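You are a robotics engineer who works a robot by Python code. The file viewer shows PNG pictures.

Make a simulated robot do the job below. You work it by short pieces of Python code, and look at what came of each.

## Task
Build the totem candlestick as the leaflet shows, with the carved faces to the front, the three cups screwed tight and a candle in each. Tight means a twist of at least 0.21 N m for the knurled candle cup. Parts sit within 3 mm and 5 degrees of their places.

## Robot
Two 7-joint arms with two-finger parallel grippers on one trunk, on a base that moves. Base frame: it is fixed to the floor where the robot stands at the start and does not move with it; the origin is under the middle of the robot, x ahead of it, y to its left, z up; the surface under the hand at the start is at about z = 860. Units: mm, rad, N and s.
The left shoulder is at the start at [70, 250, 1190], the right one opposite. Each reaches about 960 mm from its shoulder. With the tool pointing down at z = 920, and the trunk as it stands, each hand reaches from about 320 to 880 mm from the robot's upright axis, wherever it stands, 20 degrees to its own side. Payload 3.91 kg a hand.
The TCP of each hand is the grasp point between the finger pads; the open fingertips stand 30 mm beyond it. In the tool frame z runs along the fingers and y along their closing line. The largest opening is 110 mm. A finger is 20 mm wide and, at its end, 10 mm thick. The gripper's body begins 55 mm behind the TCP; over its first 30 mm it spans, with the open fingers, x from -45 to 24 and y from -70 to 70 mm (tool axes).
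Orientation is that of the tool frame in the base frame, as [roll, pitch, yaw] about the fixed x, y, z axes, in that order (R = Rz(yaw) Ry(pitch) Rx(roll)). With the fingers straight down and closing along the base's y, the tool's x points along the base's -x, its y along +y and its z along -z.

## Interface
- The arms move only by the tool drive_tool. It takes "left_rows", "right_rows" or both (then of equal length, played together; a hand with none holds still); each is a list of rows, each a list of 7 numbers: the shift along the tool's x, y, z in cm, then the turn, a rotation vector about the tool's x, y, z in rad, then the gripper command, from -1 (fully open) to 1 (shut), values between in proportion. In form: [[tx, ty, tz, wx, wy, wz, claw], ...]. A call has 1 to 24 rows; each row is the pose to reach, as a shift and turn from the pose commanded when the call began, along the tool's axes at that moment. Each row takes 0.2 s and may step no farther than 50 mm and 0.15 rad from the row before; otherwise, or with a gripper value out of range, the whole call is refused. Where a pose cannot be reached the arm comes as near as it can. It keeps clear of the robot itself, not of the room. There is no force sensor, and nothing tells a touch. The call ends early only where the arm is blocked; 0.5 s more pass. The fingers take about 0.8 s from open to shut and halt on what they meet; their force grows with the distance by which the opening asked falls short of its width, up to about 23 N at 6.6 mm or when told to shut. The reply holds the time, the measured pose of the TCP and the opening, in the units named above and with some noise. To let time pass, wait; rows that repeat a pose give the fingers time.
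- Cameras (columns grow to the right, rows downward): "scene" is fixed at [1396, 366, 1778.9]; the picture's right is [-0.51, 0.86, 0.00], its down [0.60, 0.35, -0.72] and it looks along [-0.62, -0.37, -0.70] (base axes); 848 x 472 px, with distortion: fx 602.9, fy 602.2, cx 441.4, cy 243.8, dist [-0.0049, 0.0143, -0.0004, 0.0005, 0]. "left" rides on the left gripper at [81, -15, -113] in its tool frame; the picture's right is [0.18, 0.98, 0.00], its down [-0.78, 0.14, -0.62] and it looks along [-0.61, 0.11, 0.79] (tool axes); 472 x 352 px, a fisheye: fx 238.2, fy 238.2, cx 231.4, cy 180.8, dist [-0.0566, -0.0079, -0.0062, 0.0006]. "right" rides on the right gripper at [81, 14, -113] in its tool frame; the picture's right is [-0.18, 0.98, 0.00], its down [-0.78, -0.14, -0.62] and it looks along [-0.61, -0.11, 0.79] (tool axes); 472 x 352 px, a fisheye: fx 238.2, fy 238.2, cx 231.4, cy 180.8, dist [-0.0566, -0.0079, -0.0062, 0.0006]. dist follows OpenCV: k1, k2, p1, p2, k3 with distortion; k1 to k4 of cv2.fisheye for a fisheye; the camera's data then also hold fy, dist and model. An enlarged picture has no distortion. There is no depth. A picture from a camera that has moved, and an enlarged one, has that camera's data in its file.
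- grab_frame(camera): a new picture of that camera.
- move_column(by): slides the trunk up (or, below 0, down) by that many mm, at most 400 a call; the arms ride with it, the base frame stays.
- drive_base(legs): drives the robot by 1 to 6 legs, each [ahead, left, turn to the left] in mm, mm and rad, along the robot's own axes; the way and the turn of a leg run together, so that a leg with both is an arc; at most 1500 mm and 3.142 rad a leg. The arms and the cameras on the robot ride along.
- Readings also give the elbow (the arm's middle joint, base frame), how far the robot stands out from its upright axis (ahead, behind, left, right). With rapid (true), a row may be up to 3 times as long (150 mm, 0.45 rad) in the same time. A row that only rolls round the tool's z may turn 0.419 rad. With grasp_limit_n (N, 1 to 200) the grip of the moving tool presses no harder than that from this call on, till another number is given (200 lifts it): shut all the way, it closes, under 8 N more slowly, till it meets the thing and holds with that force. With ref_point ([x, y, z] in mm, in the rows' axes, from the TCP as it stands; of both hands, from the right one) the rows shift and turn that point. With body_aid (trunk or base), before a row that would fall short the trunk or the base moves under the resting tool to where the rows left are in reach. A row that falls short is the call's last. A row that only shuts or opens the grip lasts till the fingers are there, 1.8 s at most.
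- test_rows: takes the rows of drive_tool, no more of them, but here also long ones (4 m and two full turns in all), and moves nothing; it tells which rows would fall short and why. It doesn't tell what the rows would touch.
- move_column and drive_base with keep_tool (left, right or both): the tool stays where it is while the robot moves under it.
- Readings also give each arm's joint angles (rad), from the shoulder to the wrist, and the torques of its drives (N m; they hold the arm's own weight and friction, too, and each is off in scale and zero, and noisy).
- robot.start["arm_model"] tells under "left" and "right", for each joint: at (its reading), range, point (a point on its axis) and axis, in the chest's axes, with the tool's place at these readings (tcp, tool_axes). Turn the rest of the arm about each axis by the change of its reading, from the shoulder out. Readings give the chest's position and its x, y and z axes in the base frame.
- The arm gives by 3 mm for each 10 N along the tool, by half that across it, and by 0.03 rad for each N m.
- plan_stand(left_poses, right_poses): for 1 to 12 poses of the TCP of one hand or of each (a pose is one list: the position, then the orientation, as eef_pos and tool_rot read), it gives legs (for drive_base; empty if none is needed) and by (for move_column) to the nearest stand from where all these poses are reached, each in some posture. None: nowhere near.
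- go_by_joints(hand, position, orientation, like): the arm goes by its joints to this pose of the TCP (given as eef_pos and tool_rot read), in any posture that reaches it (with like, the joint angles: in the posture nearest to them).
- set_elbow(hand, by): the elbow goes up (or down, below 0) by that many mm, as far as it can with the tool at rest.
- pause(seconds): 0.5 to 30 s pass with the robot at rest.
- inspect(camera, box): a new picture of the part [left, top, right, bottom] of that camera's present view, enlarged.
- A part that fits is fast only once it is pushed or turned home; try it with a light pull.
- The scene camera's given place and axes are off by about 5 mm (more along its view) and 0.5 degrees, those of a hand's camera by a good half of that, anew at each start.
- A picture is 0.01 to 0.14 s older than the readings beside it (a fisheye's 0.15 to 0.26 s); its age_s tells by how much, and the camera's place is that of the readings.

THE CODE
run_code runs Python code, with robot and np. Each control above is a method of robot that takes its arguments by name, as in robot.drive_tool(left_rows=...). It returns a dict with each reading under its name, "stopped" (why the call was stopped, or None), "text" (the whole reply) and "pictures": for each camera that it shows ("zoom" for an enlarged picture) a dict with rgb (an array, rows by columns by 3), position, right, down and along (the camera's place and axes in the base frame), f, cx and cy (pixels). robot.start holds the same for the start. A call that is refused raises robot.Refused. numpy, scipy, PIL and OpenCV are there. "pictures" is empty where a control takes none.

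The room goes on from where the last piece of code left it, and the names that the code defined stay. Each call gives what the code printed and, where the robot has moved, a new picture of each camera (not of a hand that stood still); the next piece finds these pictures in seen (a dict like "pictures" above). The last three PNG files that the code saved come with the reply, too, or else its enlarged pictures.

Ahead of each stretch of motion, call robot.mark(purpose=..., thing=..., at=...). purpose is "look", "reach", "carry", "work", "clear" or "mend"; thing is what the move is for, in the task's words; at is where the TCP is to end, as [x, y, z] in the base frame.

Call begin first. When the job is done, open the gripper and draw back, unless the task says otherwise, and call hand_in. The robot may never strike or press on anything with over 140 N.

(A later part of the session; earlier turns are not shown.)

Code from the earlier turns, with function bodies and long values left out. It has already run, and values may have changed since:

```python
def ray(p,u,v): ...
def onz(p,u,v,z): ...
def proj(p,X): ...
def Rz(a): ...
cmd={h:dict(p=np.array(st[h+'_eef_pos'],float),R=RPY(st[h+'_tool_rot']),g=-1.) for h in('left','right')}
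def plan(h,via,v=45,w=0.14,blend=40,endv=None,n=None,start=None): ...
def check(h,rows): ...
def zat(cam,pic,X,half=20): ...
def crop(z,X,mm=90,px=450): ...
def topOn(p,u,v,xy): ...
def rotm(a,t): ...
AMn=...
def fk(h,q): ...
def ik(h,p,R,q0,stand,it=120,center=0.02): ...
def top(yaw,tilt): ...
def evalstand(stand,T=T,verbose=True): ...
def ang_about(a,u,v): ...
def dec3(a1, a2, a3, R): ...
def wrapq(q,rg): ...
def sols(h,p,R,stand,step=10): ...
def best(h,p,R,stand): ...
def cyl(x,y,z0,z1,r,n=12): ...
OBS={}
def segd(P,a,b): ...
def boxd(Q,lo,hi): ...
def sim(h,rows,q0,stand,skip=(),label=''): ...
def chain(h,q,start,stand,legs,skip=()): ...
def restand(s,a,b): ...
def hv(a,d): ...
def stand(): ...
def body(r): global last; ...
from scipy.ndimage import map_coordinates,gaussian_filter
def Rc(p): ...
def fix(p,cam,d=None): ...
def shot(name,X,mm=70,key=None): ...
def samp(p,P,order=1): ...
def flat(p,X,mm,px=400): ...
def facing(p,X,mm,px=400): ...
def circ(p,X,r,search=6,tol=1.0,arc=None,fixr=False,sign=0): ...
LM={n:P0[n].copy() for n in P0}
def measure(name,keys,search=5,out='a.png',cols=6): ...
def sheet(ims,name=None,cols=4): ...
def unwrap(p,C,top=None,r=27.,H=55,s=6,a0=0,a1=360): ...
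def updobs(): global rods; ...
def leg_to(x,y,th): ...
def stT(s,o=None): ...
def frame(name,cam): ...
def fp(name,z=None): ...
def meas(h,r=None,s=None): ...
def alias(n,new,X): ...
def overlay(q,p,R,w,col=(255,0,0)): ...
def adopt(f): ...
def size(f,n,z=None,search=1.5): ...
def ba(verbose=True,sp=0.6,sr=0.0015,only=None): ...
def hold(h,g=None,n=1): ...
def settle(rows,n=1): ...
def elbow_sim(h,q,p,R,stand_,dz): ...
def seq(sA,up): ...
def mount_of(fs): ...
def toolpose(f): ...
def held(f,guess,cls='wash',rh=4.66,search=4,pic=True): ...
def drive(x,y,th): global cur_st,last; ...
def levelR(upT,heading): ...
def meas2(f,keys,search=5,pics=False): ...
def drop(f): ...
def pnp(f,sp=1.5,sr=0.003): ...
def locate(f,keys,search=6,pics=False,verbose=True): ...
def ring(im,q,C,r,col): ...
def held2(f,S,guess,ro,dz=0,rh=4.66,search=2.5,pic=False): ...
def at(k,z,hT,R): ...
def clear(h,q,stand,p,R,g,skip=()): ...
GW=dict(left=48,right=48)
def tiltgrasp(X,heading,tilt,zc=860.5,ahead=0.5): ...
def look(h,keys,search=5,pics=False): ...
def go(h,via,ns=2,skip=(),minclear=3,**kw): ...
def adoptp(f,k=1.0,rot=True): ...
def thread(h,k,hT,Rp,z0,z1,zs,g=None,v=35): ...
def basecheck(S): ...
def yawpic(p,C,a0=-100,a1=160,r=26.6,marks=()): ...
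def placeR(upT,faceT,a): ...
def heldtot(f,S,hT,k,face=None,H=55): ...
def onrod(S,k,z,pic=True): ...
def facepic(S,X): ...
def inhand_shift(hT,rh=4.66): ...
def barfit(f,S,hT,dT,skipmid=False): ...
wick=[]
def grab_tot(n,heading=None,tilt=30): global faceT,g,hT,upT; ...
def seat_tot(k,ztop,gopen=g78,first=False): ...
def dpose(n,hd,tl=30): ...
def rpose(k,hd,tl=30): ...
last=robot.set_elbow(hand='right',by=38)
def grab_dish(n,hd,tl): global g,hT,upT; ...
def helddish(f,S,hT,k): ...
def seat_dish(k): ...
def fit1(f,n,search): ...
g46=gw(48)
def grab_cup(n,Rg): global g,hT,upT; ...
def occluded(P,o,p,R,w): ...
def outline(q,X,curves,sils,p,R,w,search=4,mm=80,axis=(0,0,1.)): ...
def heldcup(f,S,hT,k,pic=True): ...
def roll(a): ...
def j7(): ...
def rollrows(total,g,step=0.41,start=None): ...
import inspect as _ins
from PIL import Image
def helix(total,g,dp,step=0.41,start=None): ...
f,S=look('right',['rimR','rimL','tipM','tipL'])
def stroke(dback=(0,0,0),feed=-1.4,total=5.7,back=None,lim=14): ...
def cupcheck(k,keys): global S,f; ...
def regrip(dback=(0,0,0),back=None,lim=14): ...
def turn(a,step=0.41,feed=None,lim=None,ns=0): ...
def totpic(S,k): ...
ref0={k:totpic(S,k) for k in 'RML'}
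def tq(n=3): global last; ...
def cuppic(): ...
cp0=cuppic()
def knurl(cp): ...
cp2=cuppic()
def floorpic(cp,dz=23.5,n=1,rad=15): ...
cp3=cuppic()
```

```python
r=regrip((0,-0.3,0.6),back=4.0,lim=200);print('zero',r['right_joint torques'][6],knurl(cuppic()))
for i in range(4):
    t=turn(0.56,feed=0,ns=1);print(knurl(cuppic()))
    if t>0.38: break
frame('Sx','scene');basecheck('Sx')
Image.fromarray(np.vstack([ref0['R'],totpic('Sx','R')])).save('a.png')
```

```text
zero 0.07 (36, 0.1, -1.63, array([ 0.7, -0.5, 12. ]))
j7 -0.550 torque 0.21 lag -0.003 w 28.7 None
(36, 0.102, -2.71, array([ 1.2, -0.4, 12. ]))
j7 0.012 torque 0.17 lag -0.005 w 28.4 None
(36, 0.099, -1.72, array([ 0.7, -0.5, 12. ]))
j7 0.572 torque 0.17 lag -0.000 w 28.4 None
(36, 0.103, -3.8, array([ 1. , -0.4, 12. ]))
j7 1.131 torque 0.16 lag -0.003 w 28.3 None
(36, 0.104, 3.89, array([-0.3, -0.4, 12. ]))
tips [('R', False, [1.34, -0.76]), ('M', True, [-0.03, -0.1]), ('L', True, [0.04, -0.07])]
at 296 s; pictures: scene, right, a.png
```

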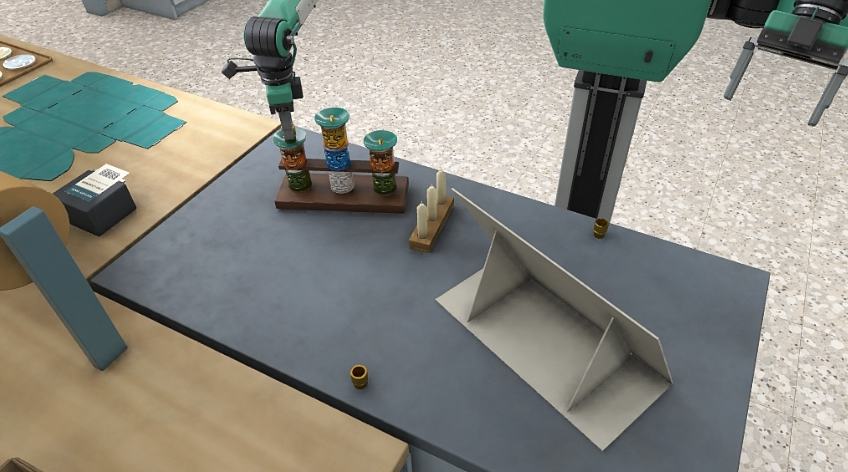

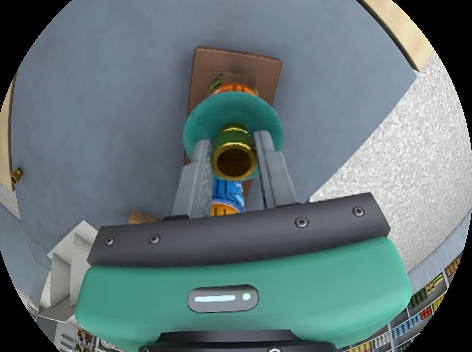

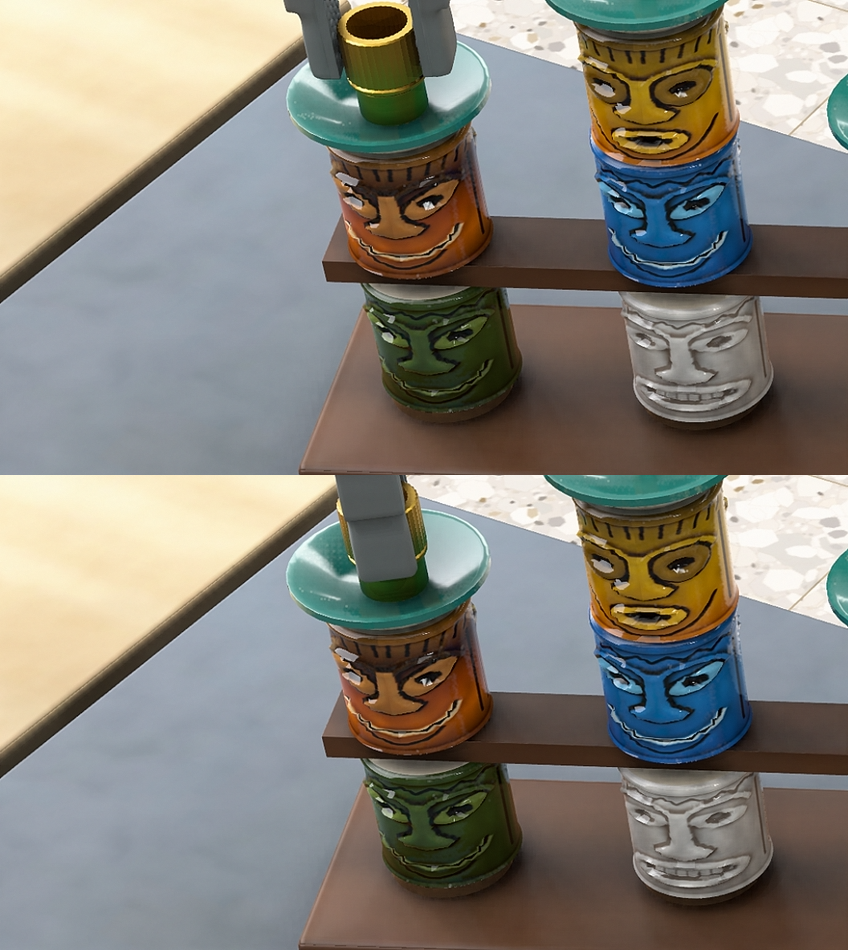

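```python
ph=knurl(cuppic())[2];j0=j7()
for i in range(8):
    t=turn(0.06,feed=0,ns=1);k_=knurl(cuppic());d=(k_[2]-ph+7)%10-7;dj=np.degrees(j7()-j0);ph=k_[2];j0=j7()
    print('   hand %.1f slip %.1f cup %.1f'%(dj,d,dj+d),k_[3],last['right_joint torques'])
```

```text
j7 1.197 torque 0.19 lag 0.002 w 28.1 None
   hand 3.8 slip -6.8 cup -3.0 [-0.3 -0.4 12. ] [12.41, 18.25, 7.13, -0.82, -0.04, 0.55, 0.19]
j7 1.260 torque 0.10 lag 0.006 w 28.1 None
   hand 3.6 slip -2.8 cup 0.8 [ 0.  -0.5 12. ] [12.77, 19.01, 7.2, -0.33, -0.21, 0.58, 0.1]
j7 1.307 torque 0.28 lag -0.006 w 27.7 None
   hand 2.7 slip -3.8 cup -1.1 [ 0.4 -0.4 12. ] [13.5, 18.87, 7.48, -0.96, -0.47, 0.42, 0.28]
j7 1.372 torque 0.26 lag -0.001 w 27.7 None
   hand 3.7 slip -3.8 cup -0.1 [-0.3 -0.4 12. ] [13.32, 19.68, 7.85, -0.44, 0.13, 0.61, 0.26]
j7 1.426 torque 0.25 lag -0.008 w 28.0 None
   hand 3.1 slip -1.5 cup 1.6 [-0.2 -0.5 12. ] [12.96, 18.35, 7.68, -1.05, -0.14, 0.82, 0.25]
j7 1.484 torque 0.21 lag -0.009 w 28.5 None
   hand 3.3 slip -4.8 cup -1.5 [-0.8 -0.3 12. ] [14.95, 17.68, 7.71, -0.45, -0.07, 0.08, 0.21]
j7 1.553 torque 0.20 lag -0.001 w 28.6 None
   hand 4.0 slip -4.1 cup -0.2 [-1.2 -0.4 12. ] [13.01, 17.56, 7.87, 1.12, 0.81, 0.02, 0.2]
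j7 1.613 torque 0.14 lag -0.005 w 28.4 None
   hand 3.4 slip -1.7 cup 1.8 [-0.8 -0.5 12. ] [13.54, 17.08, 7.35, 0.56, 0.47, -0.1, 0.14]
at 301 s; pictures: scene, right, 1117_zoom.png, 1120_zoom.png, 1123_zoom.png
```

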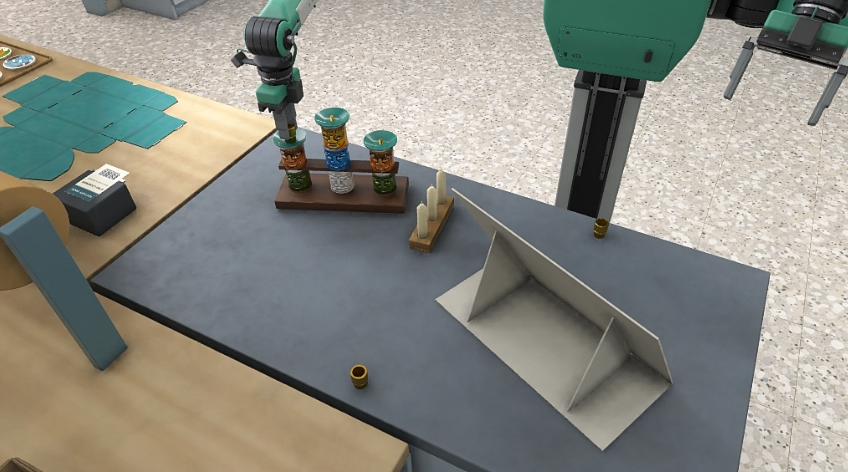

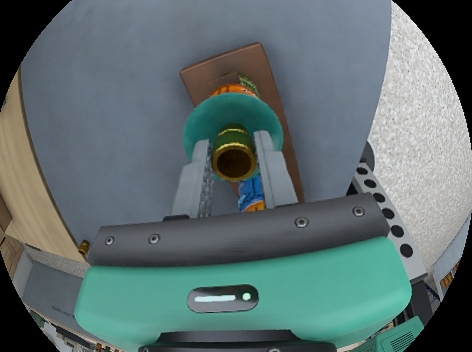

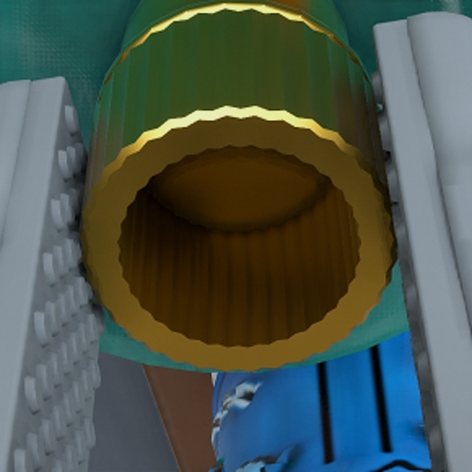

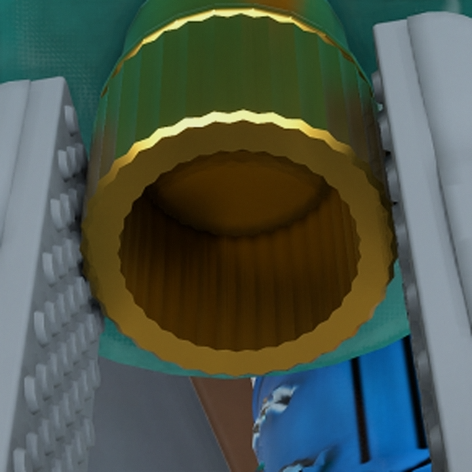

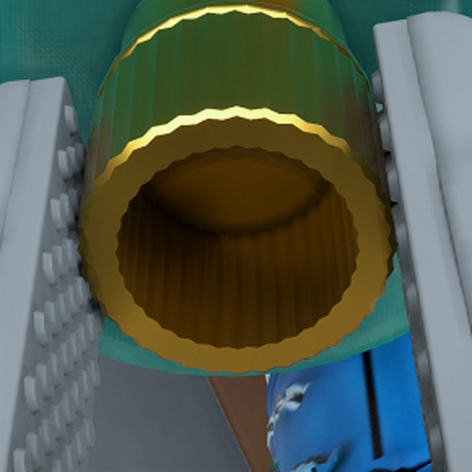

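```python
ph=knurl(cuppic())[2];j0=j7();print(ph)
frame('Sx','scene');za=shot('Sx',LM['tipR']+[0,0,15],60)['rgb']
t=turn(1.23,feed=0,ns=2);k_=knurl(cuppic());dj=np.degrees(j7()-j0);print('hand %.1f cup mod 10: %.1f'%(dj,(k_[2]-ph+dj+3)%10-3),k_)
cupcheck('R',['rimR','rimL','tipM','tipL']);basecheck(S)
Image.fromarray(np.vstack([ref0['R'],totpic(S,'R')])).save('a.png')
```

```text
4.67
j7 2.847 torque 0.09 lag 0.003 w 28.0 None
hand 70.7 cup mod 10: -1.2 (36, 0.101, 2.81, array([-1.1, -0.4, 12. ]))
r67 used ['rimR', 'rimL', 'tipM', 'tipL'] missed [] cost 16.9 d [-0.5  0.2 -0.7] [-0.13, 0.54, -0.69]
r67 pose-cmd [-1.9  1.5 -0.5] [0.01, -0.13, 0.77]
cup top [ 0.1  0.1 26.8] miss 0.20 r 10.97 (1.00 3.11) tool [-0.3 -0.4 10.6] bottom [  0.1   0.4 -10.2]
hand [-0.3  0.3 37.4] [   0.2    0.  -100. ]
tips [('R', False, [1.52, 2.03]), ('M', True, [-0.09, -0.16]), ('L', True, [0.04, -0.1])]
at 302 s; pictures: scene, right, p084.png, a.png
```

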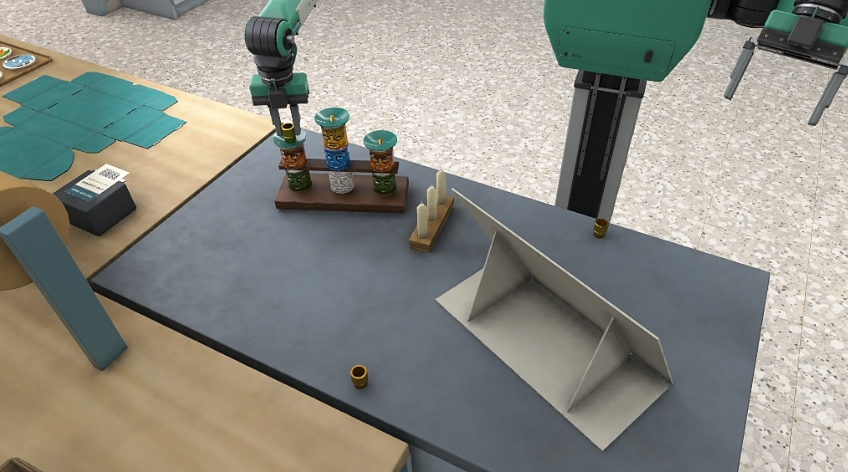

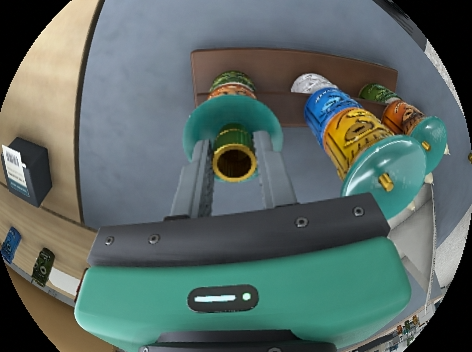

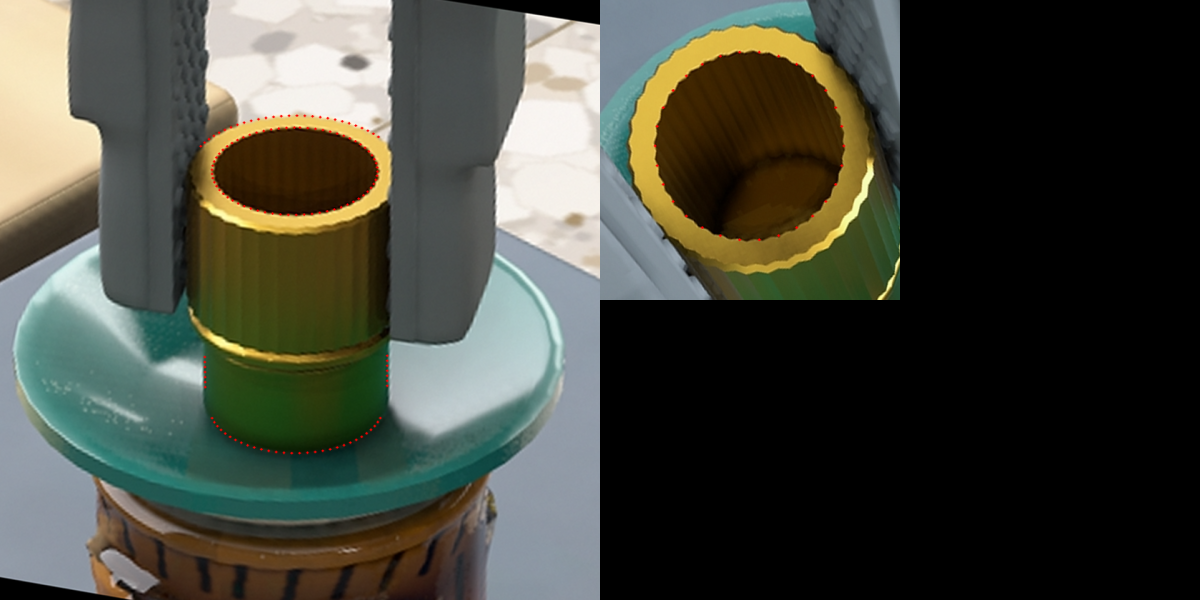

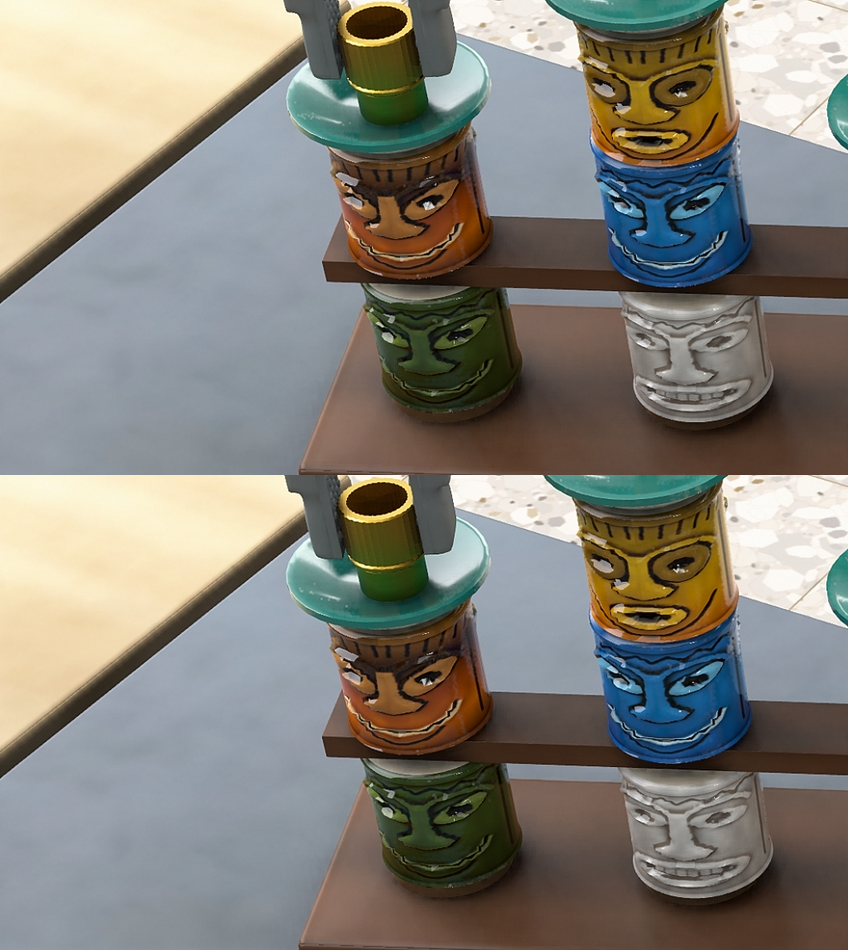

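```python
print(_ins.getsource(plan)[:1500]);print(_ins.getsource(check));print(list(OBS), {k:(OBS[k].min(0).round().tolist(),OBS[k].max(0).round().tolist()) for k in OBS})
print(GW, LM['cupB'],LM['cupC'],list(LM))
print(cmd['right'], np.degrees(np.arctan2(cmd['right']['R'][1,0],cmd['right']['R'][0,0])))
```

```text
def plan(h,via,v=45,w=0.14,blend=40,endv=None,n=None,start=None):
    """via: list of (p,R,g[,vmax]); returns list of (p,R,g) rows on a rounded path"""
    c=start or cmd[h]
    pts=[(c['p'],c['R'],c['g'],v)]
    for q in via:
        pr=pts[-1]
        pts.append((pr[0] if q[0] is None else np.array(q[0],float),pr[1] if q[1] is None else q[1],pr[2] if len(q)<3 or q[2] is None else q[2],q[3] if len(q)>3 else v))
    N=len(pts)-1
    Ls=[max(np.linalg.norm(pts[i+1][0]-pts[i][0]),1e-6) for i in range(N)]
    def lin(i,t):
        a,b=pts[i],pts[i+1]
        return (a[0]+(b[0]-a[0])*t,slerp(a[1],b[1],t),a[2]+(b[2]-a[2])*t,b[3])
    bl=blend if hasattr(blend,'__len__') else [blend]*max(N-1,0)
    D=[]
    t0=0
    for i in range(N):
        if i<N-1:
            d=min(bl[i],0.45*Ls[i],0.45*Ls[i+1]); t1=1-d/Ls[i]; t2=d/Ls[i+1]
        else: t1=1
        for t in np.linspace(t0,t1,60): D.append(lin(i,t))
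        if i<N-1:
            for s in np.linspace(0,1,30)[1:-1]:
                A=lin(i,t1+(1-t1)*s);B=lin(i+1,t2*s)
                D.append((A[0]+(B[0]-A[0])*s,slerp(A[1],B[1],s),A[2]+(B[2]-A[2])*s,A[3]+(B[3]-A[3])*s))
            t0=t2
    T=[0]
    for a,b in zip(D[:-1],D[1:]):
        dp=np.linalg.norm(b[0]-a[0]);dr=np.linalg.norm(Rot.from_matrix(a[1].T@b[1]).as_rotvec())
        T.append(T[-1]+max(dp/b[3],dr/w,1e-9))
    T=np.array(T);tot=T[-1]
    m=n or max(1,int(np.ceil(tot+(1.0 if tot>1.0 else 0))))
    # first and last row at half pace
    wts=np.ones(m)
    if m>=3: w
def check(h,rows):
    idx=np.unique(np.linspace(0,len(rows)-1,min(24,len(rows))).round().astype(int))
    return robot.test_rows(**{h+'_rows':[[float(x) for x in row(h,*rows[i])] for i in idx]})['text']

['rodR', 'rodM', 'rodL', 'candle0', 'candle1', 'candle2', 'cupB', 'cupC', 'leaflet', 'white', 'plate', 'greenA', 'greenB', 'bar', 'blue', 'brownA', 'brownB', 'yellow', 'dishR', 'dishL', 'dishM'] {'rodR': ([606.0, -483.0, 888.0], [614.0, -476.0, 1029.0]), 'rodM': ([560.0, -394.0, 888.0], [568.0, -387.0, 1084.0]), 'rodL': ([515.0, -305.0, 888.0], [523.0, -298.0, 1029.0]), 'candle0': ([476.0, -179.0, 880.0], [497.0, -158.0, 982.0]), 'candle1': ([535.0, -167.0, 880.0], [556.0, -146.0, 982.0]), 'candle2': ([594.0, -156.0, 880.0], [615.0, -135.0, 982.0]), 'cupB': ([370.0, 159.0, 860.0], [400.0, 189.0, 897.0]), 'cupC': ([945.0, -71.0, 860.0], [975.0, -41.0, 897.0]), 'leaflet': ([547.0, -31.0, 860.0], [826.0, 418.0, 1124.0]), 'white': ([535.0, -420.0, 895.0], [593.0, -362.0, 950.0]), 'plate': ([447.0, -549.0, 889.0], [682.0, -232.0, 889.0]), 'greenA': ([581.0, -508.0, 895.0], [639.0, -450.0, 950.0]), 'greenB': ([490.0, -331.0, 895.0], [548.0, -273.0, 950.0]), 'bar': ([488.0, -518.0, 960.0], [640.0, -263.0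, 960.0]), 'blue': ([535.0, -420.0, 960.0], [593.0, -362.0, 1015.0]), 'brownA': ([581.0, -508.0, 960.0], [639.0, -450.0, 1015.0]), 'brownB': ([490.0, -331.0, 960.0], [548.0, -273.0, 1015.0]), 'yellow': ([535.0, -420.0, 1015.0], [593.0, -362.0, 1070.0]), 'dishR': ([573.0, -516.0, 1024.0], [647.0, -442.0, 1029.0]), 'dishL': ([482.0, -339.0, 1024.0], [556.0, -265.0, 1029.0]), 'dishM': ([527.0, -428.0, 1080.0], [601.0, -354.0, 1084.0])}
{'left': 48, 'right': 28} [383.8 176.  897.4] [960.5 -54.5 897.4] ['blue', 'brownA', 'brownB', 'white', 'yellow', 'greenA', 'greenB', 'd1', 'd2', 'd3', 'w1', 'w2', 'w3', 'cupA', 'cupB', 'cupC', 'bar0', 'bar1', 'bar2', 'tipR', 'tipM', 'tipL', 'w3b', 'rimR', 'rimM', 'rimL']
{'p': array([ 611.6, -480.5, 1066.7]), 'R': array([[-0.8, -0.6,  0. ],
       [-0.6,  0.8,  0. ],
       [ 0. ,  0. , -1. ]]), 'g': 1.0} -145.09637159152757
at 302 s; pictures: none, as the robot has not moved
```

```python
OBS['cupR']=cyl(*LM['tipR'][:2],1019,1056,14.5)
c0=dict(cmd['right']);p0=c0['p'];R0=c0['R']
HB=30
hovB=LM['cupB']+[0,0,11+36]
def pathB(HB):
    return [(p0+[0,0,25],R0,g46,18),(p0+[-15,0,70],top(-135,0),g46,30),(np.array([470,-400,1150.]),top(-100,0),g46),(np.array([385,-130,1110.]),top(-40,0),g46),(hovB+[0,-10,60],top(HB-8,0),g46),(hovB,top(HB,0),g46,25)]
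st=dict(c0);st['g']=g46
rows=plan('right',pathB(HB),start=st,blend=60)
GW['right']=28
q=sim('right',rows,last['right_joint angles'],stand(),skip=('cupR','rodR'))
print(check('right',rows))
hovL=LM['tipL']+[0,0,37+11+8]
for HL in(195,205,215):
    via=[(hovB+[0,0,30],top(HB+3,0),1.),(np.array([390,60,1080.]),top(HB+50,0)),(np.array([420,-180,1130.]),top(HB+120,0)),(hovL+[-5,8,35],top(HL-5,0)),(hovL,top(HL,0),1.,20)]
    rows2=plan('right',via,start=dict(p=hovB-[0,0,36],R=top(HB,0),g=1.),blend=60)
    q2=sim('right',rows2,q,stand(),skip=('cupB',))
```

```text
rows 26 err 63.2 margin (0.02, 4) q [0.95, 0.21, -1.48, 1.96, -2.15, 1.74, 1.35] elb [ 479. -179. 1083.] [(12.6, 'upper', 'dishL'), (16.6, 'fing', 'dishR'), (18.7, 'fing', 'cupB')]
right hand would fall short: row 12, 13, 14, 15, 16, 17, 18, 19, 20 (row 12: joint 4 at its end (1 is at the shoulder); short by 38.0 mm and 0.14 rad; another posture of the arm reaches the last pose; with body_aid the robot looks for a place from which the rows are in reach)
 rows 24 err 24.9 margin (0.02, 4) q [1.15, 1.54, -1.25, 2.19, -1.64, 1.5, -2.55] elb [ 262. -568. 1303.] [(27.9, 'fing', 'rodL'), (28.1, 'fing', 'dishL'), (31.7, 'fing', 'dishM')]
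 rows 25 err 24.9 margin (0.02, 4) q [1.15, 1.54, -1.25, 2.19, -1.64, 1.5, -2.72] elb [ 262. -568. 1303.] [(27.9, 'fing', 'rodL'), (28.1, 'fing', 'dishL'), (32.9, 'fing', 'dishM')]
 rows 26 err 24.7 margin (0.02, 4) q [1.15, 1.54, -1.25, 2.19, -1.64, 1.5, -2.89] elb [ 262. -568. 1303.] [(27.9, 'fing', 'rodL'), (28.1, 'fing', 'dishL'), (32.0, 'fing', 'dishM')]
at 302 s; pictures: scene
```

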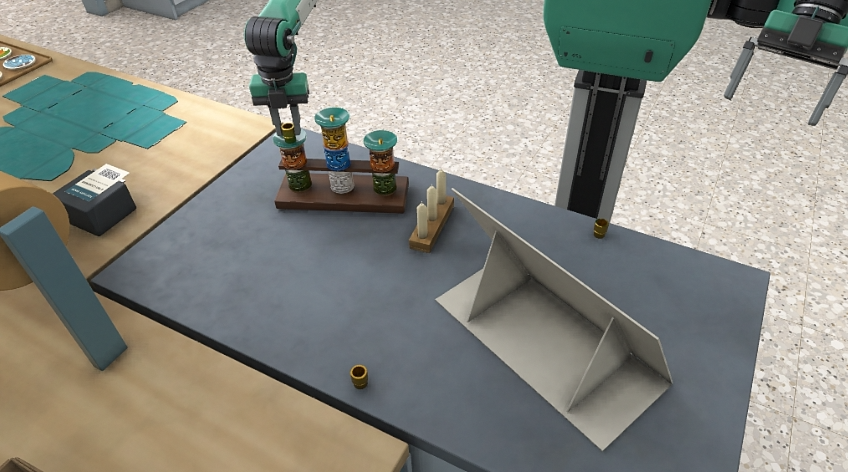

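```python
def pathB(HB):
    return [(p0+[0,0,25],R0,g46,18),(p0+[-5,5,85],top(-135,0),g46,30),(np.array([525,-330,1165.]),top(-100,0),g46),(np.array([500,-130,1125.]),top(-55,0),g46),(np.array([440,60,1070.]),top(HB-35,0),g46),(hovB+[0,-5,55],top(HB-6,0),g46),(hovB,top(HB,0),g46,25)]
for HB in(30,45):
    rows=plan('right',pathB(HB),start=st,blend=60)
    q=sim('right',rows,last['right_joint angles'],stand(),skip=('cupR','rodR'))
    print(check('right',rows))
    HL=213
    via=[(hovB+[0,0,30],top(HB+3,0),1.),(np.array([435,60,1075.]),top(HB+50,0)),(np.array([495,-140,1125.]),top(HB+120,0)),(hovL+[-3,8,35],top(HL-5,0)),(hovL,top(HL,0),1.,20)]
    rows2=plan('right',via,start=dict(p=hovB-[0,0,36],R=top(HB,0),g=1.),blend=60)
    q2=sim('right',rows2,q,stand(),skip=('cupB',))
```

```text
rows 26 err 1.5 margin (0.02, 6) q [0.95, 0.21, -1.48, 1.96, -2.15, 1.74, 1.35] elb [ 478. -179. 1082.] [(16.7, 'fing', 'dishR'), (18.7, 'fing', 'cupB'), (23.9, 'upper', 'dishM')]
every row is in reach
 rows 26 err 0.0 margin (0.14, 7) q [1.18, 1.54, -1.28, 2.19, -1.64, 1.5, -2.86] elb [ 262. -568. 1303.] [(27.9, 'fing', 'rodL'), (28.0, 'fing', 'dishL'), (32.4, 'fing', 'dishM')]
 rows 28 err 1.4 margin (0.02, 6) q [0.96, 0.21, -1.49, 1.95, -2.15, 1.74, 1.09] elb [ 479. -178. 1084.] [(16.7, 'fing', 'dishR'), (18.9, 'fing', 'cupB'), (24.0, 'fing', 'dishM')]
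right hand would fall short: row 22 (row 22: joint 6, 7 at its end (1 is at the shoulder); short by 51.0 mm and 4.363 rad; another posture of the arm reaches the last pose; with body_aid the robot looks for a place from which the rows are in reach)
 rows 24 err 0.0 margin (0.14, 7) q [1.19, 1.54, -1.29, 2.19, -1.64, 1.5, -2.86] elb [ 262. -568. 1304.] [(27.9, 'fing', 'rodL'), (28.0, 'fing', 'dishL'), (32.4, 'fing', 'dishM')]
at 302 s; pictures: scene
```

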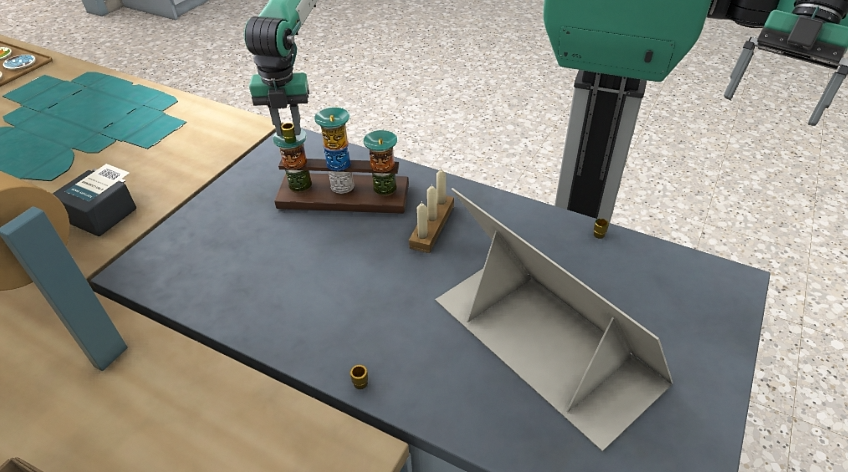

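```python
def trace(h,rows,q0,st_,skip=(),every=1):
    q=np.array(q0,float)
    for i,(p,R,g) in enumerate(rows):
        q,e,el,wr=ik(h,p,R,q,st_,it=12,center=0)
        if i%every==0 or i==len(rows)-1:
            cl=[c for c in clear(h,q,st_,p,R,g,skip) if c[2]!='fing']
            cl=sorted([c for c in clear(h,q,st_,p,R,g,skip)])
            print(i,p.round().tolist(),'elb',el.round().tolist(),np.round(q,2).tolist(),[c for c in cl if c[1]!='fing'][:2])
    return q
HB=30
rows=plan('right',pathB(HB),start=st,blend=60)
q=trace('right',rows,last['right_joint angles'],stand(),('cupR','rodR'))
print(AMn['right']['rg'])
```

```text
0 [612.0, -481.0, 1076.0] elb [254.0, -570.0, 1300.0] [0.36, 1.55, -0.46, 1.65, -1.6, 1.48, 2.83] [(395.0, 'body', 'leaflet'), (524.7, 'upper', 'cupB')]
1 [611.0, -480.0, 1097.0] elb [252.0, -571.0, 1305.0] [0.38, 1.56, -0.44, 1.66, -1.58, 1.52, 2.82] [(396.1, 'body', 'leaflet'), (524.7, 'upper', 'cupB')]
2 [609.0, -478.0, 1126.0] elb [250.0, -571.0, 1312.0] [0.41, 1.57, -0.4, 1.67, -1.57, 1.58, 2.74] [(400.4, 'body', 'leaflet'), (524.7, 'upper', 'cupB')]
3 [599.0, -462.0, 1151.0] elb [246.0, -572.0, 1322.0] [0.43, 1.6, -0.38, 1.73, -1.53, 1.62, 2.66] [(398.2, 'body', 'leaflet'), (524.7, 'upper', 'cupB')]
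4 [581.0, -430.0, 1156.0] elb [239.0, -573.0, 1336.0] [0.43, 1.64, -0.39, 1.84, -1.5, 1.59, 2.61] [(373.2, 'body', 'leaflet'), (524.7, 'upper', 'cupB')]
5 [562.0, -397.0, 1159.0] elb [237.0, -573.0, 1342.0] [0.43, 1.65, -0.39, 1.95, -1.48, 1.59, 2.58] [(351.0, 'body', 'leaflet'), (524.7, 'upper', 'cupB')]
6 [544.0, -363.0, 1161.0] elb [239.0, -573.0, 1336.0] [0.44, 1.64, -0.37, 2.04, -1.48, 1.61, 2.54] [(328.5, 'body', 'leaflet'), (524.7, 'upper', 'cupB')]
7 [531.0, -329.0, 1161.0] elb [253.0, -570.0, 1308.0] [0.45, 1.56, -0.33, 2.12, -1.51, 1.68, 2.51] [(301.6, 'body', 'leaflet'), (524.7, 'upper', 'cupB')]
8 [521.0, -294.0, 1157.0] elb [277.0, -560.0, 1261.0] [0.5, 1.42, -0.31, 2.18, -1.57, 1.81, 2.49] [(275.8, 'body', 'leaflet')]
9 [516.0, -259.0, 1151.0] elb [307.0, -540.0, 1219.0] [0.57, 1.28, -0.35, 2.23, -1.62, 1.91, 2.46] [(240.9, 'body', 'leaflet')]
10 [512.0, -224.0, 1144.0] elb [336.0, -516.0, 1188.0] [0.64, 1.16, -0.42, 2.26, -1.66, 1.98, 2.42] [(209.1, 'body', 'leaflet'), (221.7, 'fore', 'dishR')]
11 [507.0, -188.0, 1137.0] elb [363.0, -495.0, 1178.0] [0.74, 1.09, -0.54, 2.28, -1.68, 1.99, 2.38] [(129.5, 'fore', 'dishM'), (145.4, 'fore', 'yellow')]
12 [502.0, -153.0, 1129.0] elb [388.0, -473.0, 1171.0] [0.82, 1.01, -0.66, 2.29, -1.7, 1.99, 2.33] [(110.9, 'fore', 'dishM'), (126.6, 'fore', 'yellow')]
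13 [495.0, -120.0, 1121.0] elb [410.0, -450.0, 1164.0] [0.88, 0.94, -0.76, 2.3, -1.73, 1.99, 2.29] [(90.8, 'fore', 'dishM'), (105.5, 'upper', 'yellow')]
14 [487.0, -89.0, 1113.0] elb [430.0, -424.0, 1156.0] [0.92, 0.86, -0.84, 2.3, -1.75, 1.99, 2.23] [(65.0, 'upper', 'dishM'), (79.7, 'upper', 'yellow')]
15 [477.0, -58.0, 1104.0] elb [446.0, -397.0, 1148.0] [0.95, 0.78, -0.91, 2.3, -1.78, 1.99, 2.17] [(43.7, 'upper', 'dishM'), (58.8, 'upper', 'yellow')]
16 [468.0, -28.0, 1095.0] elb [461.0, -369.0, 1140.0] [0.97, 0.7, -0.97, 2.29, -1.81, 1.99, 2.1] [(29.0, 'upper', 'dishM'), (44.3, 'upper', 'yellow')]
17 [458.0, 2.0, 1087.0] elb [472.0, -338.0, 1132.0] [0.98, 0.62, -1.03, 2.27, -1.85, 1.99, 2.02] [(23.9, 'upper', 'dishM'), (38.7, 'upper', 'yellow')]
18 [448.0, 33.0, 1077.0] elb [481.0, -308.0, 1125.0] [0.99, 0.54, -1.09, 2.24, -1.88, 1.98, 1.94] [(30.1, 'upper', 'dishM'), (36.2, 'upper', 'dishL')]
19 [436.0, 63.0, 1064.0] elb [488.0, -278.0, 1118.0] [1.0, 0.46, -1.15, 2.21, -1.92, 1.96, 1.85] [(29.5, 'upper', 'dishL'), (36.5, 'upper', 'rodL')]
20 [423.0, 94.0, 1048.0] elb [491.0, -248.0, 1112.0] [1.0, 0.39, -1.22, 2.17, -1.97, 1.94, 1.75] [(26.0, 'upper', 'dishL'), (40.4, 'upper', 'rodL')]
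21 [407.0, 124.0, 1029.0] elb [491.0, -218.0, 1105.0] [0.99, 0.31, -1.29, 2.12, -2.01, 1.91, 1.65] [(31.3, 'upper', 'dishL'), (47.5, 'upper', 'brownB')]
22 [392.0, 155.0, 1009.0] elb [489.0, -188.0, 1099.0] [0.99, 0.24, -1.36, 2.06, -2.05, 1.87, 1.55] [(46.6, 'upper', 'dishL'), (58.5, 'upper', 'candle0')]
23 [384.0, 172.0, 982.0] elb [484.0, -175.0, 1092.0] [0.98, 0.2, -1.42, 2.01, -2.1, 1.82, 1.45] [(49.7, 'upper', 'candle0'), (53.1, 'upper', 'dishL')]
24 [384.0, 175.0, 957.0] elb [480.0, -178.0, 1085.0] [0.96, 0.21, -1.46, 1.97, -2.14, 1.77, 1.38] [(43.4, 'upper', 'candle0'), (48.6, 'upper', 'dishL')]
25 [384.0, 176.0, 944.0] elb [478.0, -179.0, 1082.0] [0.95, 0.21, -1.48, 1.96, -2.15, 1.74, 1.35] [(40.5, 'upper', 'candle0'), (46.8, 'upper', 'dishL')]
[[-1.2  3. ]
 [-0.4  2.6]
 [-2.6  2.6]
 [ 0.   2.5]
 [-2.9  2.9]
 [-2.   2. ]
 [-3.   3. ]]
at 302 s; pictures: none, as the robot has not moved
```

```python
print(stand())
# table edge from the scene picture
qS=fp(S)
def onplane(q,u,v,z):
    d=ray(q,u,v) if 'ray' in globals() else None
    return q['position']+d*(z-q['position'][2])/d[2]
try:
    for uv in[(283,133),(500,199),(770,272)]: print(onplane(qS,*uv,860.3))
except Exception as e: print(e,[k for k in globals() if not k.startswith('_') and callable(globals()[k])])
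```

```text
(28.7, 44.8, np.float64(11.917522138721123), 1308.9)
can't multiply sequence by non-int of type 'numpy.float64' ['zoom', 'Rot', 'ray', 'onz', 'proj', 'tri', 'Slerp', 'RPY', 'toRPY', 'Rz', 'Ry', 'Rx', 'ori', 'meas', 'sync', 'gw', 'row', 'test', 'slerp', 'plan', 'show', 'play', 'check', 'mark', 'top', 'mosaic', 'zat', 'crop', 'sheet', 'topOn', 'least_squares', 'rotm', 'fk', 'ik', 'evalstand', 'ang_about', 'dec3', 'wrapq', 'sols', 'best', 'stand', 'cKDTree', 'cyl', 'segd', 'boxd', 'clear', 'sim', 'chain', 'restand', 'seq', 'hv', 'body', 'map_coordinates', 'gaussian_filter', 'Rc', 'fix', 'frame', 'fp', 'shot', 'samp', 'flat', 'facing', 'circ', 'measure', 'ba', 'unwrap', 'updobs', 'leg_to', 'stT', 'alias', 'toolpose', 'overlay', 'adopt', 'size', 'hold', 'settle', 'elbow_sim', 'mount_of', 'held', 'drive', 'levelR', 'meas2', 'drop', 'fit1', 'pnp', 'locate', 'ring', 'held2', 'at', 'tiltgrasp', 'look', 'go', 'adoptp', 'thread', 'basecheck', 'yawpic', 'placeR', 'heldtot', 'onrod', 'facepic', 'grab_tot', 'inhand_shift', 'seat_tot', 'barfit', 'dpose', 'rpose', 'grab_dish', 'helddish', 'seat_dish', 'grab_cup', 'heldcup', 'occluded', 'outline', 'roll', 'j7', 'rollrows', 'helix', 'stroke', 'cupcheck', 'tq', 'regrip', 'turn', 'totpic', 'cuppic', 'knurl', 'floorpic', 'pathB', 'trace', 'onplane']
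at 302 s; pictures: none, as the robot has not moved
```

```python
for uv in[(283,133),(500,199),(770,272)]: print(onz(qS,*uv,860.3))
print(OBS['leaflet'][OBS['leaflet'][:,2]>1110].round()[[0,-1]])
def shoulder(st_):
    x,y,th,z=st_;C=Rz(th);t,Rt,P,A=fk('right',np.zeros(7)+0.3);return C@P[1]+np.array([x,y,z])+C@[4,0,0]
for st_ in[stand(),(60,-20,42,1308),(40,10,35,1308),(30,40,35,1308),(28.7,44.8,42,1308)]:
    s=shoulder(st_);print(st_,s.round(),{k:round(float(np.linalg.norm((v-s)[:2]))) for k,v in dict(B=LM['cupB'],C=LM['cupC'],L=LM['tipL'],M=LM['tipM'],R=LM['tipR'],c0=wick[0],c1=wick[1],c2=wick[2]).items()})
q_=last['right_joint angles'];print(ik('right',cmd['right']['p'],cmd['right']['R'],q_,stand(),it=5,center=0)[3]-cmd['right']['p'])
```

```text
[ 430.4 -696.6  860.3]
[383.4 -68.3 860.3]
[312.2 520.9 860.3]
[[ 683.  -30. 1116.]
 [ 826.  370. 1124.]]
(28.7, 44.8, np.float64(11.917522138721123), 1308.9) [ 148. -184. 1310.] {'B': 430, 'C': 822, 'L': 389, 'M': 464, 'R': 548, 'c0': 339, 'c1': 398, 'c2': 458}
(60, -20, 42, 1308) [ 278. -158. 1309.] {'B': 350, 'C': 690, 'L': 280, 'M': 369, 'R': 462, 'c0': 209, 'c1': 267, 'c2': 326}
(40, 10, 35, 1308) [ 240. -153. 1309.] {'B': 359, 'C': 728, 'L': 316, 'M': 402, 'R': 493, 'c0': 248, 'c1': 306, 'c2': 365}
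(30, 40, 35, 1308) [ 230. -123. 1309.] {'B': 337, 'C': 734, 'L': 340, 'M': 428, 'R': 521, 'c0': 261, 'c1': 318, 'c2': 375}
(28.7, 44.8, 42, 1308) [ 247.  -93. 1309.] {'B': 302, 'C': 715, 'L': 343, 'M': 435, 'R': 530, 'c0': 252, 'c1': 305, 'c2': 361}
[ -0.  -0. 190.]
at 302 s; pictures: none, as the robot has not moved
```

```python
stA=stand();stB=(stA[0],stA[1],41.,stA[3])
q0=last['right_joint angles']
def run(lab,via,start,q,st_,skip=(),blend=60,ev=99):
    rw=plan('right',via,start=start,blend=blend);q2=sim('right',rw,q,st_,skip,lab)
    if ev<99: trace('right',rw,q,st_,skip,ev)
    return q2,dict(p=rw[-1][0],R=rw[-1][1],g=rw[-1][2])
q1,s1=run('lift',[(p0+[0,0,25],R0,g46,18),(p0+[0,0,115],top(-110,0),g46,30)],st,q0,stA,('cupR','rodR'))
s1b=restand(s1,stA,stB);print(s1b['p'],np.degrees(np.arctan2(s1b['R'][1,0],s1b['R'][0,0])))
hovC=LM['cupC']+[0,0,11+36]
for HC in(0,60):
    q2,s2=run('toC',[(hovC+[-40,-15,130],top(HC-30,0)),(hovC,top(HC,0),g46,25),(hovC-[0,0,36],top(HC,0))],s1b,q1,stB,('cupC',),ev=4)
    s2['g']=1.
    q3,s3=run('toL',[(hovC+[-10,-5,60],top(HC+10,0)),(np.array([760,-190,1140.]),top(HC+80,0)),(hovL+[10,5,50],top(200,0)),(hovL,top(205,0),1.,20)],s2,q2,stB,('cupC',),ev=4)
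```

```text
lift rows 7 err 0.0 margin (0.17, 7) q [0.52, 1.52, -0.32, 1.65, -1.6, 1.77, 2.22] elb [ 259. -568. 1298.] [(16.1, 'fing', 'dishR'), (24.0, 'fing', 'dishM'), (30.1, 'fing', 'brownA')]
[ 793.4 -131.  1181.7] -80.91752213872111
toC rows 14 err 0.0 margin (0.15, 6) q [0.94, 0.83, -0.68, 0.6, -2.12, 1.44, 0.33] elb [ 610. -158. 1157.] [(46.0, 'fore', 'leaflet'), (79.9, 'upper', 'dishM'), (94.8, 'upper', 'rodM')]
0 [803.0, -126.0, 1174.0] elb [536.0, -369.0, 1279.0] [0.54, 1.47, -0.32, 1.61, -1.65, 1.81, 2.14] [(135.4, 'upper', 'dishM'), (138.1, 'upper', 'rodM')]
4 [877.0, -91.0, 1111.0] elb [580.0, -291.0, 1209.0] [0.77, 1.18, -0.45, 1.32, -1.94, 1.84, 1.47] [(79.9, 'upper', 'dishM'), (96.1, 'upper', 'yellow')]
8 [935.0, -64.0, 1026.0] elb [603.0, -224.0, 1184.0] [0.9, 1.0, -0.59, 0.98, -2.07, 1.68, 0.83] [(100.9, 'fore', 'leaflet'), (106.9, 'upper', 'dishM')]
12 [961.0, -55.0, 929.0] elb [610.0, -167.0, 1163.0] [0.94, 0.85, -0.67, 0.65, -2.12, 1.48, 0.36] [(54.1, 'fore', 'leaflet'), (121.9, 'upper', 'candle2')]
13 [961.0, -55.0, 908.0] elb [610.0, -158.0, 1157.0] [0.94, 0.83, -0.68, 0.6, -2.12, 1.44, 0.33] [(46.0, 'fore', 'leaflet'), (115.4, 'upper', 'candle2')]
toL rows 29 err 0.0 margin (0.03, 7) q [0.96, 2.42, -1.53, 2.32, -1.48, 1.0, -2.98] elb [ 251. -462. 1474.] [(27.9, 'fing', 'rodL'), (28.1, 'fing', 'dishL'), (32.9, 'fing', 'dishM')]
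0 [958.0, -56.0, 930.0] elb [609.0, -172.0, 1162.0] [0.93, 0.86, -0.67, 0.68, -2.11, 1.49, 0.33] [(56.9, 'fore', 'leaflet'), (120.0, 'upper', 'dishL')]
4 [895.0, -98.0, 1044.0] elb [579.0, -290.0, 1205.0] [0.77, 1.18, -0.6, 1.22, -1.9, 1.67, 0.07] [(77.5, 'upper', 'dishM'), (93.8, 'upper', 'yellow')]
8 [809.0, -156.0, 1105.0] elb [520.0, -387.0, 1314.0] [0.51, 1.58, -0.56, 1.59, -1.56, 1.52, -0.35] [(113.6, 'body', 'leaflet'), (170.2, 'upper', 'dishM')]
12 [735.0, -201.0, 1137.0] elb [452.0, -418.0, 1428.0] [0.54, 1.93, -0.8, 1.83, -1.32, 1.28, -0.92] [(146.3, 'cam', 'leaflet'), (191.6, 'body', 'dishM')]
16 [673.0, -230.0, 1138.0] elb [395.0, -434.0, 1464.0] [0.66, 2.1, -1.0, 2.0, -1.28, 1.18, -1.49] [(160.8, 'body', 'leaflet'), (164.1, 'body', 'rodM')]
20 [612.0, -258.0, 1137.0] elb [334.0, -447.0, 1482.0] [0.79, 2.25, -1.17, 2.15, -1.3, 1.12, -2.08] [(187.8, 'body', 'leaflet'), (444.7, 'upper', 'cupB')]
24 [551.0, -286.0, 1135.0] elb [264.0, -456.0, 1487.0] [0.91, 2.4, -1.32, 2.27, -1.33, 1.11, -2.69] [(234.3, 'body', 'leaflet'), (444.7, 'upper', 'cupB')]
28 [519.0, -302.0, 1085.0] elb [251.0, -462.0, 1474.0] [0.96, 2.42, -1.53, 2.32, -1.48, 1.0, -2.98] [(64.9, 'body', 'rodM'), (148.0, 'body', 'cupR')]
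toC rows 21 err 0.0 margin (0.16, 6) q [0.95, 0.84, -0.73, 0.6, -2.08, 1.43, -0.71] elb [ 611. -160. 1161.] [(47.8, 'fore', 'leaflet'), (83.1, 'upper', 'dishM'), (97.5, 'upper', 'rodM')]
0 [798.0, -129.0, 1178.0] elb [532.0, -375.0, 1289.0] [0.53, 1.5, -0.32, 1.63, -1.62, 1.79, 2.15] [(144.8, 'upper', 'dishM'), (147.6, 'upper', 'rodM')]
4 [834.0, -112.0, 1148.0] elb [557.0, -338.0, 1240.0] [0.65, 1.33, -0.37, 1.5, -1.79, 1.85, 1.54] [(96.9, 'upper', 'dishM'), (103.9, 'upper', 'rodM')]
8 [869.0, -94.0, 1118.0] elb [576.0, -302.0, 1217.0] [0.77, 1.22, -0.46, 1.36, -1.9, 1.84, 0.93] [(83.1, 'upper', 'dishM'), (98.6, 'upper', 'rodM')]
12 [905.0, -77.0, 1082.0] elb [593.0, -264.0, 1204.0] [0.87, 1.12, -0.57, 1.18, -1.98, 1.78, 0.3] [(91.5, 'upper', 'dishM'), (107.5, 'upper', 'yellow')]
16 [941.0, -62.0, 1008.0] elb [605.0, -218.0, 1185.0] [0.92, 0.99, -0.67, 0.93, -2.04, 1.63, -0.31] [(95.5, 'fore', 'leaflet'), (113.2, 'upper', 'dishM')]
20 [961.0, -55.0, 908.0] elb [611.0, -160.0, 1161.0] [0.95, 0.84, -0.73, 0.6, -2.08, 1.43, -0.71] [(47.8, 'fore', 'leaflet'), (119.1, 'upper', 'candle2')]
toL rows 22 err 0.0 margin (0.02, 7) q [0.9, 2.42, -1.51, 2.32, -1.46, 0.95, -2.98] elb [ 258. -455. 1489.] [(27.9, 'fing', 'rodL'), (28.1, 'fing', 'dishL'), (32.9, 'fing', 'dishM')]
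0 [958.0, -56.0, 930.0] elb [610.0, -174.0, 1166.0] [0.94, 0.87, -0.72, 0.67, -2.07, 1.47, -0.71] [(58.8, 'fore', 'leaflet'), (122.4, 'upper', 'dishL')]
4 [897.0, -96.0, 1042.0] elb [582.0, -289.0, 1211.0] [0.81, 1.19, -0.66, 1.2, -1.88, 1.65, -0.96] [(82.8, 'upper', 'dishM'), (99.0, 'upper', 'yellow')]
8 [813.0, -154.0, 1102.0] elb [523.0, -384.0, 1307.0] [0.59, 1.56, -0.63, 1.58, -1.58, 1.53, -1.38] [(121.9, 'cam', 'leaflet'), (162.7, 'upper', 'dishM')]
12 [716.0, -210.0, 1139.0] elb [435.0, -426.0, 1436.0] [0.61, 1.98, -0.88, 1.89, -1.31, 1.26, -1.93] [(137.7, 'body', 'leaflet'), (172.1, 'body', 'dishM')]
16 [597.0, -265.0, 1136.0] elb [319.0, -446.0, 1491.0] [0.79, 2.29, -1.2, 2.18, -1.29, 1.1, -2.55] [(195.3, 'body', 'leaflet'), (444.7, 'upper', 'cupB')]
20 [521.0, -301.0, 1094.0] elb [254.0, -454.0, 1491.0] [0.9, 2.43, -1.49, 2.32, -1.43, 0.97, -2.98] [(153.5, 'body', 'cupR'), (264.5, 'body', 'leaflet')]
21 [519.0, -302.0, 1085.0] elb [258.0, -455.0, 1489.0] [0.9, 2.42, -1.51, 2.32, -1.46, 0.95, -2.98] [(64.9, 'body', 'rodM'), (148.0, 'body', 'cupR')]
at 302 s; pictures: none, as the robot has not moved
```

```python
hovM=LM['tipM']+[0,0,37+11+8]
HC=40
q2,s2=run('toC',[(hovC+[-40,-15,130],top(HC-30,0)),(hovC,top(HC,0),g46,25),(hovC-[0,0,36],top(HC,0))],s1b,q1,stB,('cupC',))
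s2['g']=1.
HM=188
q3,s3=run('toM',[(hovC+[-10,-5,60],top(HC+10,0)),(np.array([770,-220,1160.]),top(HC+80,0)),(hovM+[15,10,35],top(HM-5,0)),(hovM,top(HM,0),1.,20)],s2,q2,stB,('cupC',),ev=6)
OBS['cupM']=cyl(*LM['tipM'][:2],1074,1111,14.5)
q3[6]+=5.7;s3=dict(p=LM['tipM']+[0,0,38],R=top(HM-326.6,0),g=g46)
pm=s3['p']
for HB in(40,):
    q4,s4=run('toB',[(pm+[0,0,30],s3['R'],g46,18),(pm+[0,20,65],top(-125,0),g46,30),(np.array([560,-120,1160.]),top(-65,0)),(np.array([500,60,1100.]),top(HB-40,0),g46),(hovB+[5,-5,55],top(HB-6,0),g46),(hovB,top(HB,0),g46,25),(hovB-[0,0,36],top(HB,0))],s3,q3,stB,('cupB','cupM','rodM'),ev=3)
OBS.pop('cupM');
```

```text
toC rows 18 err 0.0 margin (0.15, 6) q [0.94, 0.83, -0.71, 0.6, -2.09, 1.43, -0.36] elb [ 610. -159. 1160.] [(47.3, 'fore', 'leaflet'), (82.3, 'upper', 'dishM'), (96.8, 'upper', 'rodM')]
toM rows 22 err 5.5 margin (0.02, 7) q [1.05, 2.46, -1.46, 2.05, -1.31, 1.2, -2.98] elb [ 226. -468. 1458.] [(28.0, 'fing', 'dishM'), (28.0, 'fing', 'rodM'), (39.9, 'fing', 'yellow')]
0 [958.0, -56.0, 930.0] elb [610.0, -173.0, 1165.0] [0.94, 0.87, -0.71, 0.67, -2.08, 1.48, -0.36] [(58.1, 'fore', 'leaflet'), (121.7, 'upper', 'dishL')]
6 [861.0, -139.0, 1082.0] elb [553.0, -345.0, 1251.0] [0.69, 1.37, -0.61, 1.38, -1.74, 1.63, -0.84] [(107.6, 'upper', 'dishM'), (113.0, 'upper', 'rodM')]
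12 [737.0, -248.0, 1162.0] elb [426.0, -429.0, 1440.0] [0.64, 2.0, -0.89, 1.78, -1.27, 1.31, -1.7] [(193.3, 'cam', 'leaflet'), (444.7, 'upper', 'cupB')]
18 [598.0, -365.0, 1173.0] elb [258.0, -459.0, 1480.0] [0.95, 2.4, -1.3, 2.01, -1.22, 1.23, -2.77] [(298.4, 'body', 'leaflet'), (444.7, 'upper', 'cupB')]
21 [564.0, -391.0, 1140.0] elb [226.0, -468.0, 1458.0] [1.05, 2.46, -1.46, 2.05, -1.31, 1.2, -2.98] [(320.8, 'body', 'leaflet'), (444.7, 'upper', 'cupB')]
toB rows 27 err 0.0 margin (0.04, 4) q [0.76, 0.72, -1.39, 2.24, -2.26, 1.64, 1.45] elb [ 574. -142. 1087.] [(16.9, 'fing', 'dishM'), (30.7, 'fing', 'yellow'), (48.7, 'upper', 'candle2')]
0 [564.0, -391.0, 1131.0] elb [228.0, -469.0, 1455.0] [1.06, 2.45, -1.48, 2.05, -1.32, 1.19, 2.71] [(335.6, 'body', 'leaflet')]
3 [564.0, -360.0, 1185.0] elb [220.0, -466.0, 1462.0] [1.06, 2.47, -1.31, 2.1, -1.26, 1.32, 2.49] [(324.2, 'body', 'leaflet')]
6 [562.0, -261.0, 1175.0] elb [269.0, -471.0, 1450.0] [1.04, 2.35, -1.2, 2.27, -1.3, 1.32, 2.4] [(237.1, 'body', 'leaflet')]
9 [560.0, -162.0, 1164.0] elb [357.0, -464.0, 1423.0] [0.99, 2.12, -1.06, 2.38, -1.36, 1.37, 2.34] [(301.1, 'cam', 'cupR')]
12 [547.0, -82.0, 1147.0] elb [446.0, -436.0, 1376.0] [0.94, 1.85, -0.94, 2.44, -1.45, 1.46, 2.24] [(233.7, 'fore', 'dishM'), (249.4, 'fore', 'yellow')]
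15 [525.0, -15.0, 1125.0] elb [521.0, -386.0, 1311.0] [0.91, 1.57, -0.89, 2.47, -1.55, 1.58, 2.09] [(167.3, 'upper', 'dishM'), (181.7, 'upper', 'yellow')]
18 [498.0, 52.0, 1098.0] elb [578.0, -306.0, 1238.0] [0.91, 1.27, -0.94, 2.47, -1.68, 1.71, 1.9] [(101.1, 'upper', 'dishM'), (117.0, 'upper', 'yellow')]
21 [433.0, 127.0, 1039.0] elb [601.0, -195.0, 1156.0] [0.89, 0.92, -1.12, 2.44, -1.92, 1.79, 1.74] [(99.8, 'upper', 'dishL'), (106.0, 'fore', 'leaflet')]
24 [385.0, 174.0, 963.0] elb [586.0, -134.0, 1103.0] [0.83, 0.73, -1.31, 2.33, -2.15, 1.74, 1.53] [(62.8, 'upper', 'candle2'), (69.2, 'upper', 'candle1')]
26 [384.0, 176.0, 908.0] elb [574.0, -142.0, 1087.0] [0.76, 0.72, -1.39, 2.24, -2.26, 1.64, 1.45] [(48.7, 'upper', 'candle2'), (49.0, 'upper', 'candle1')]
at 302 s; pictures: none, as the robot has not moved
```

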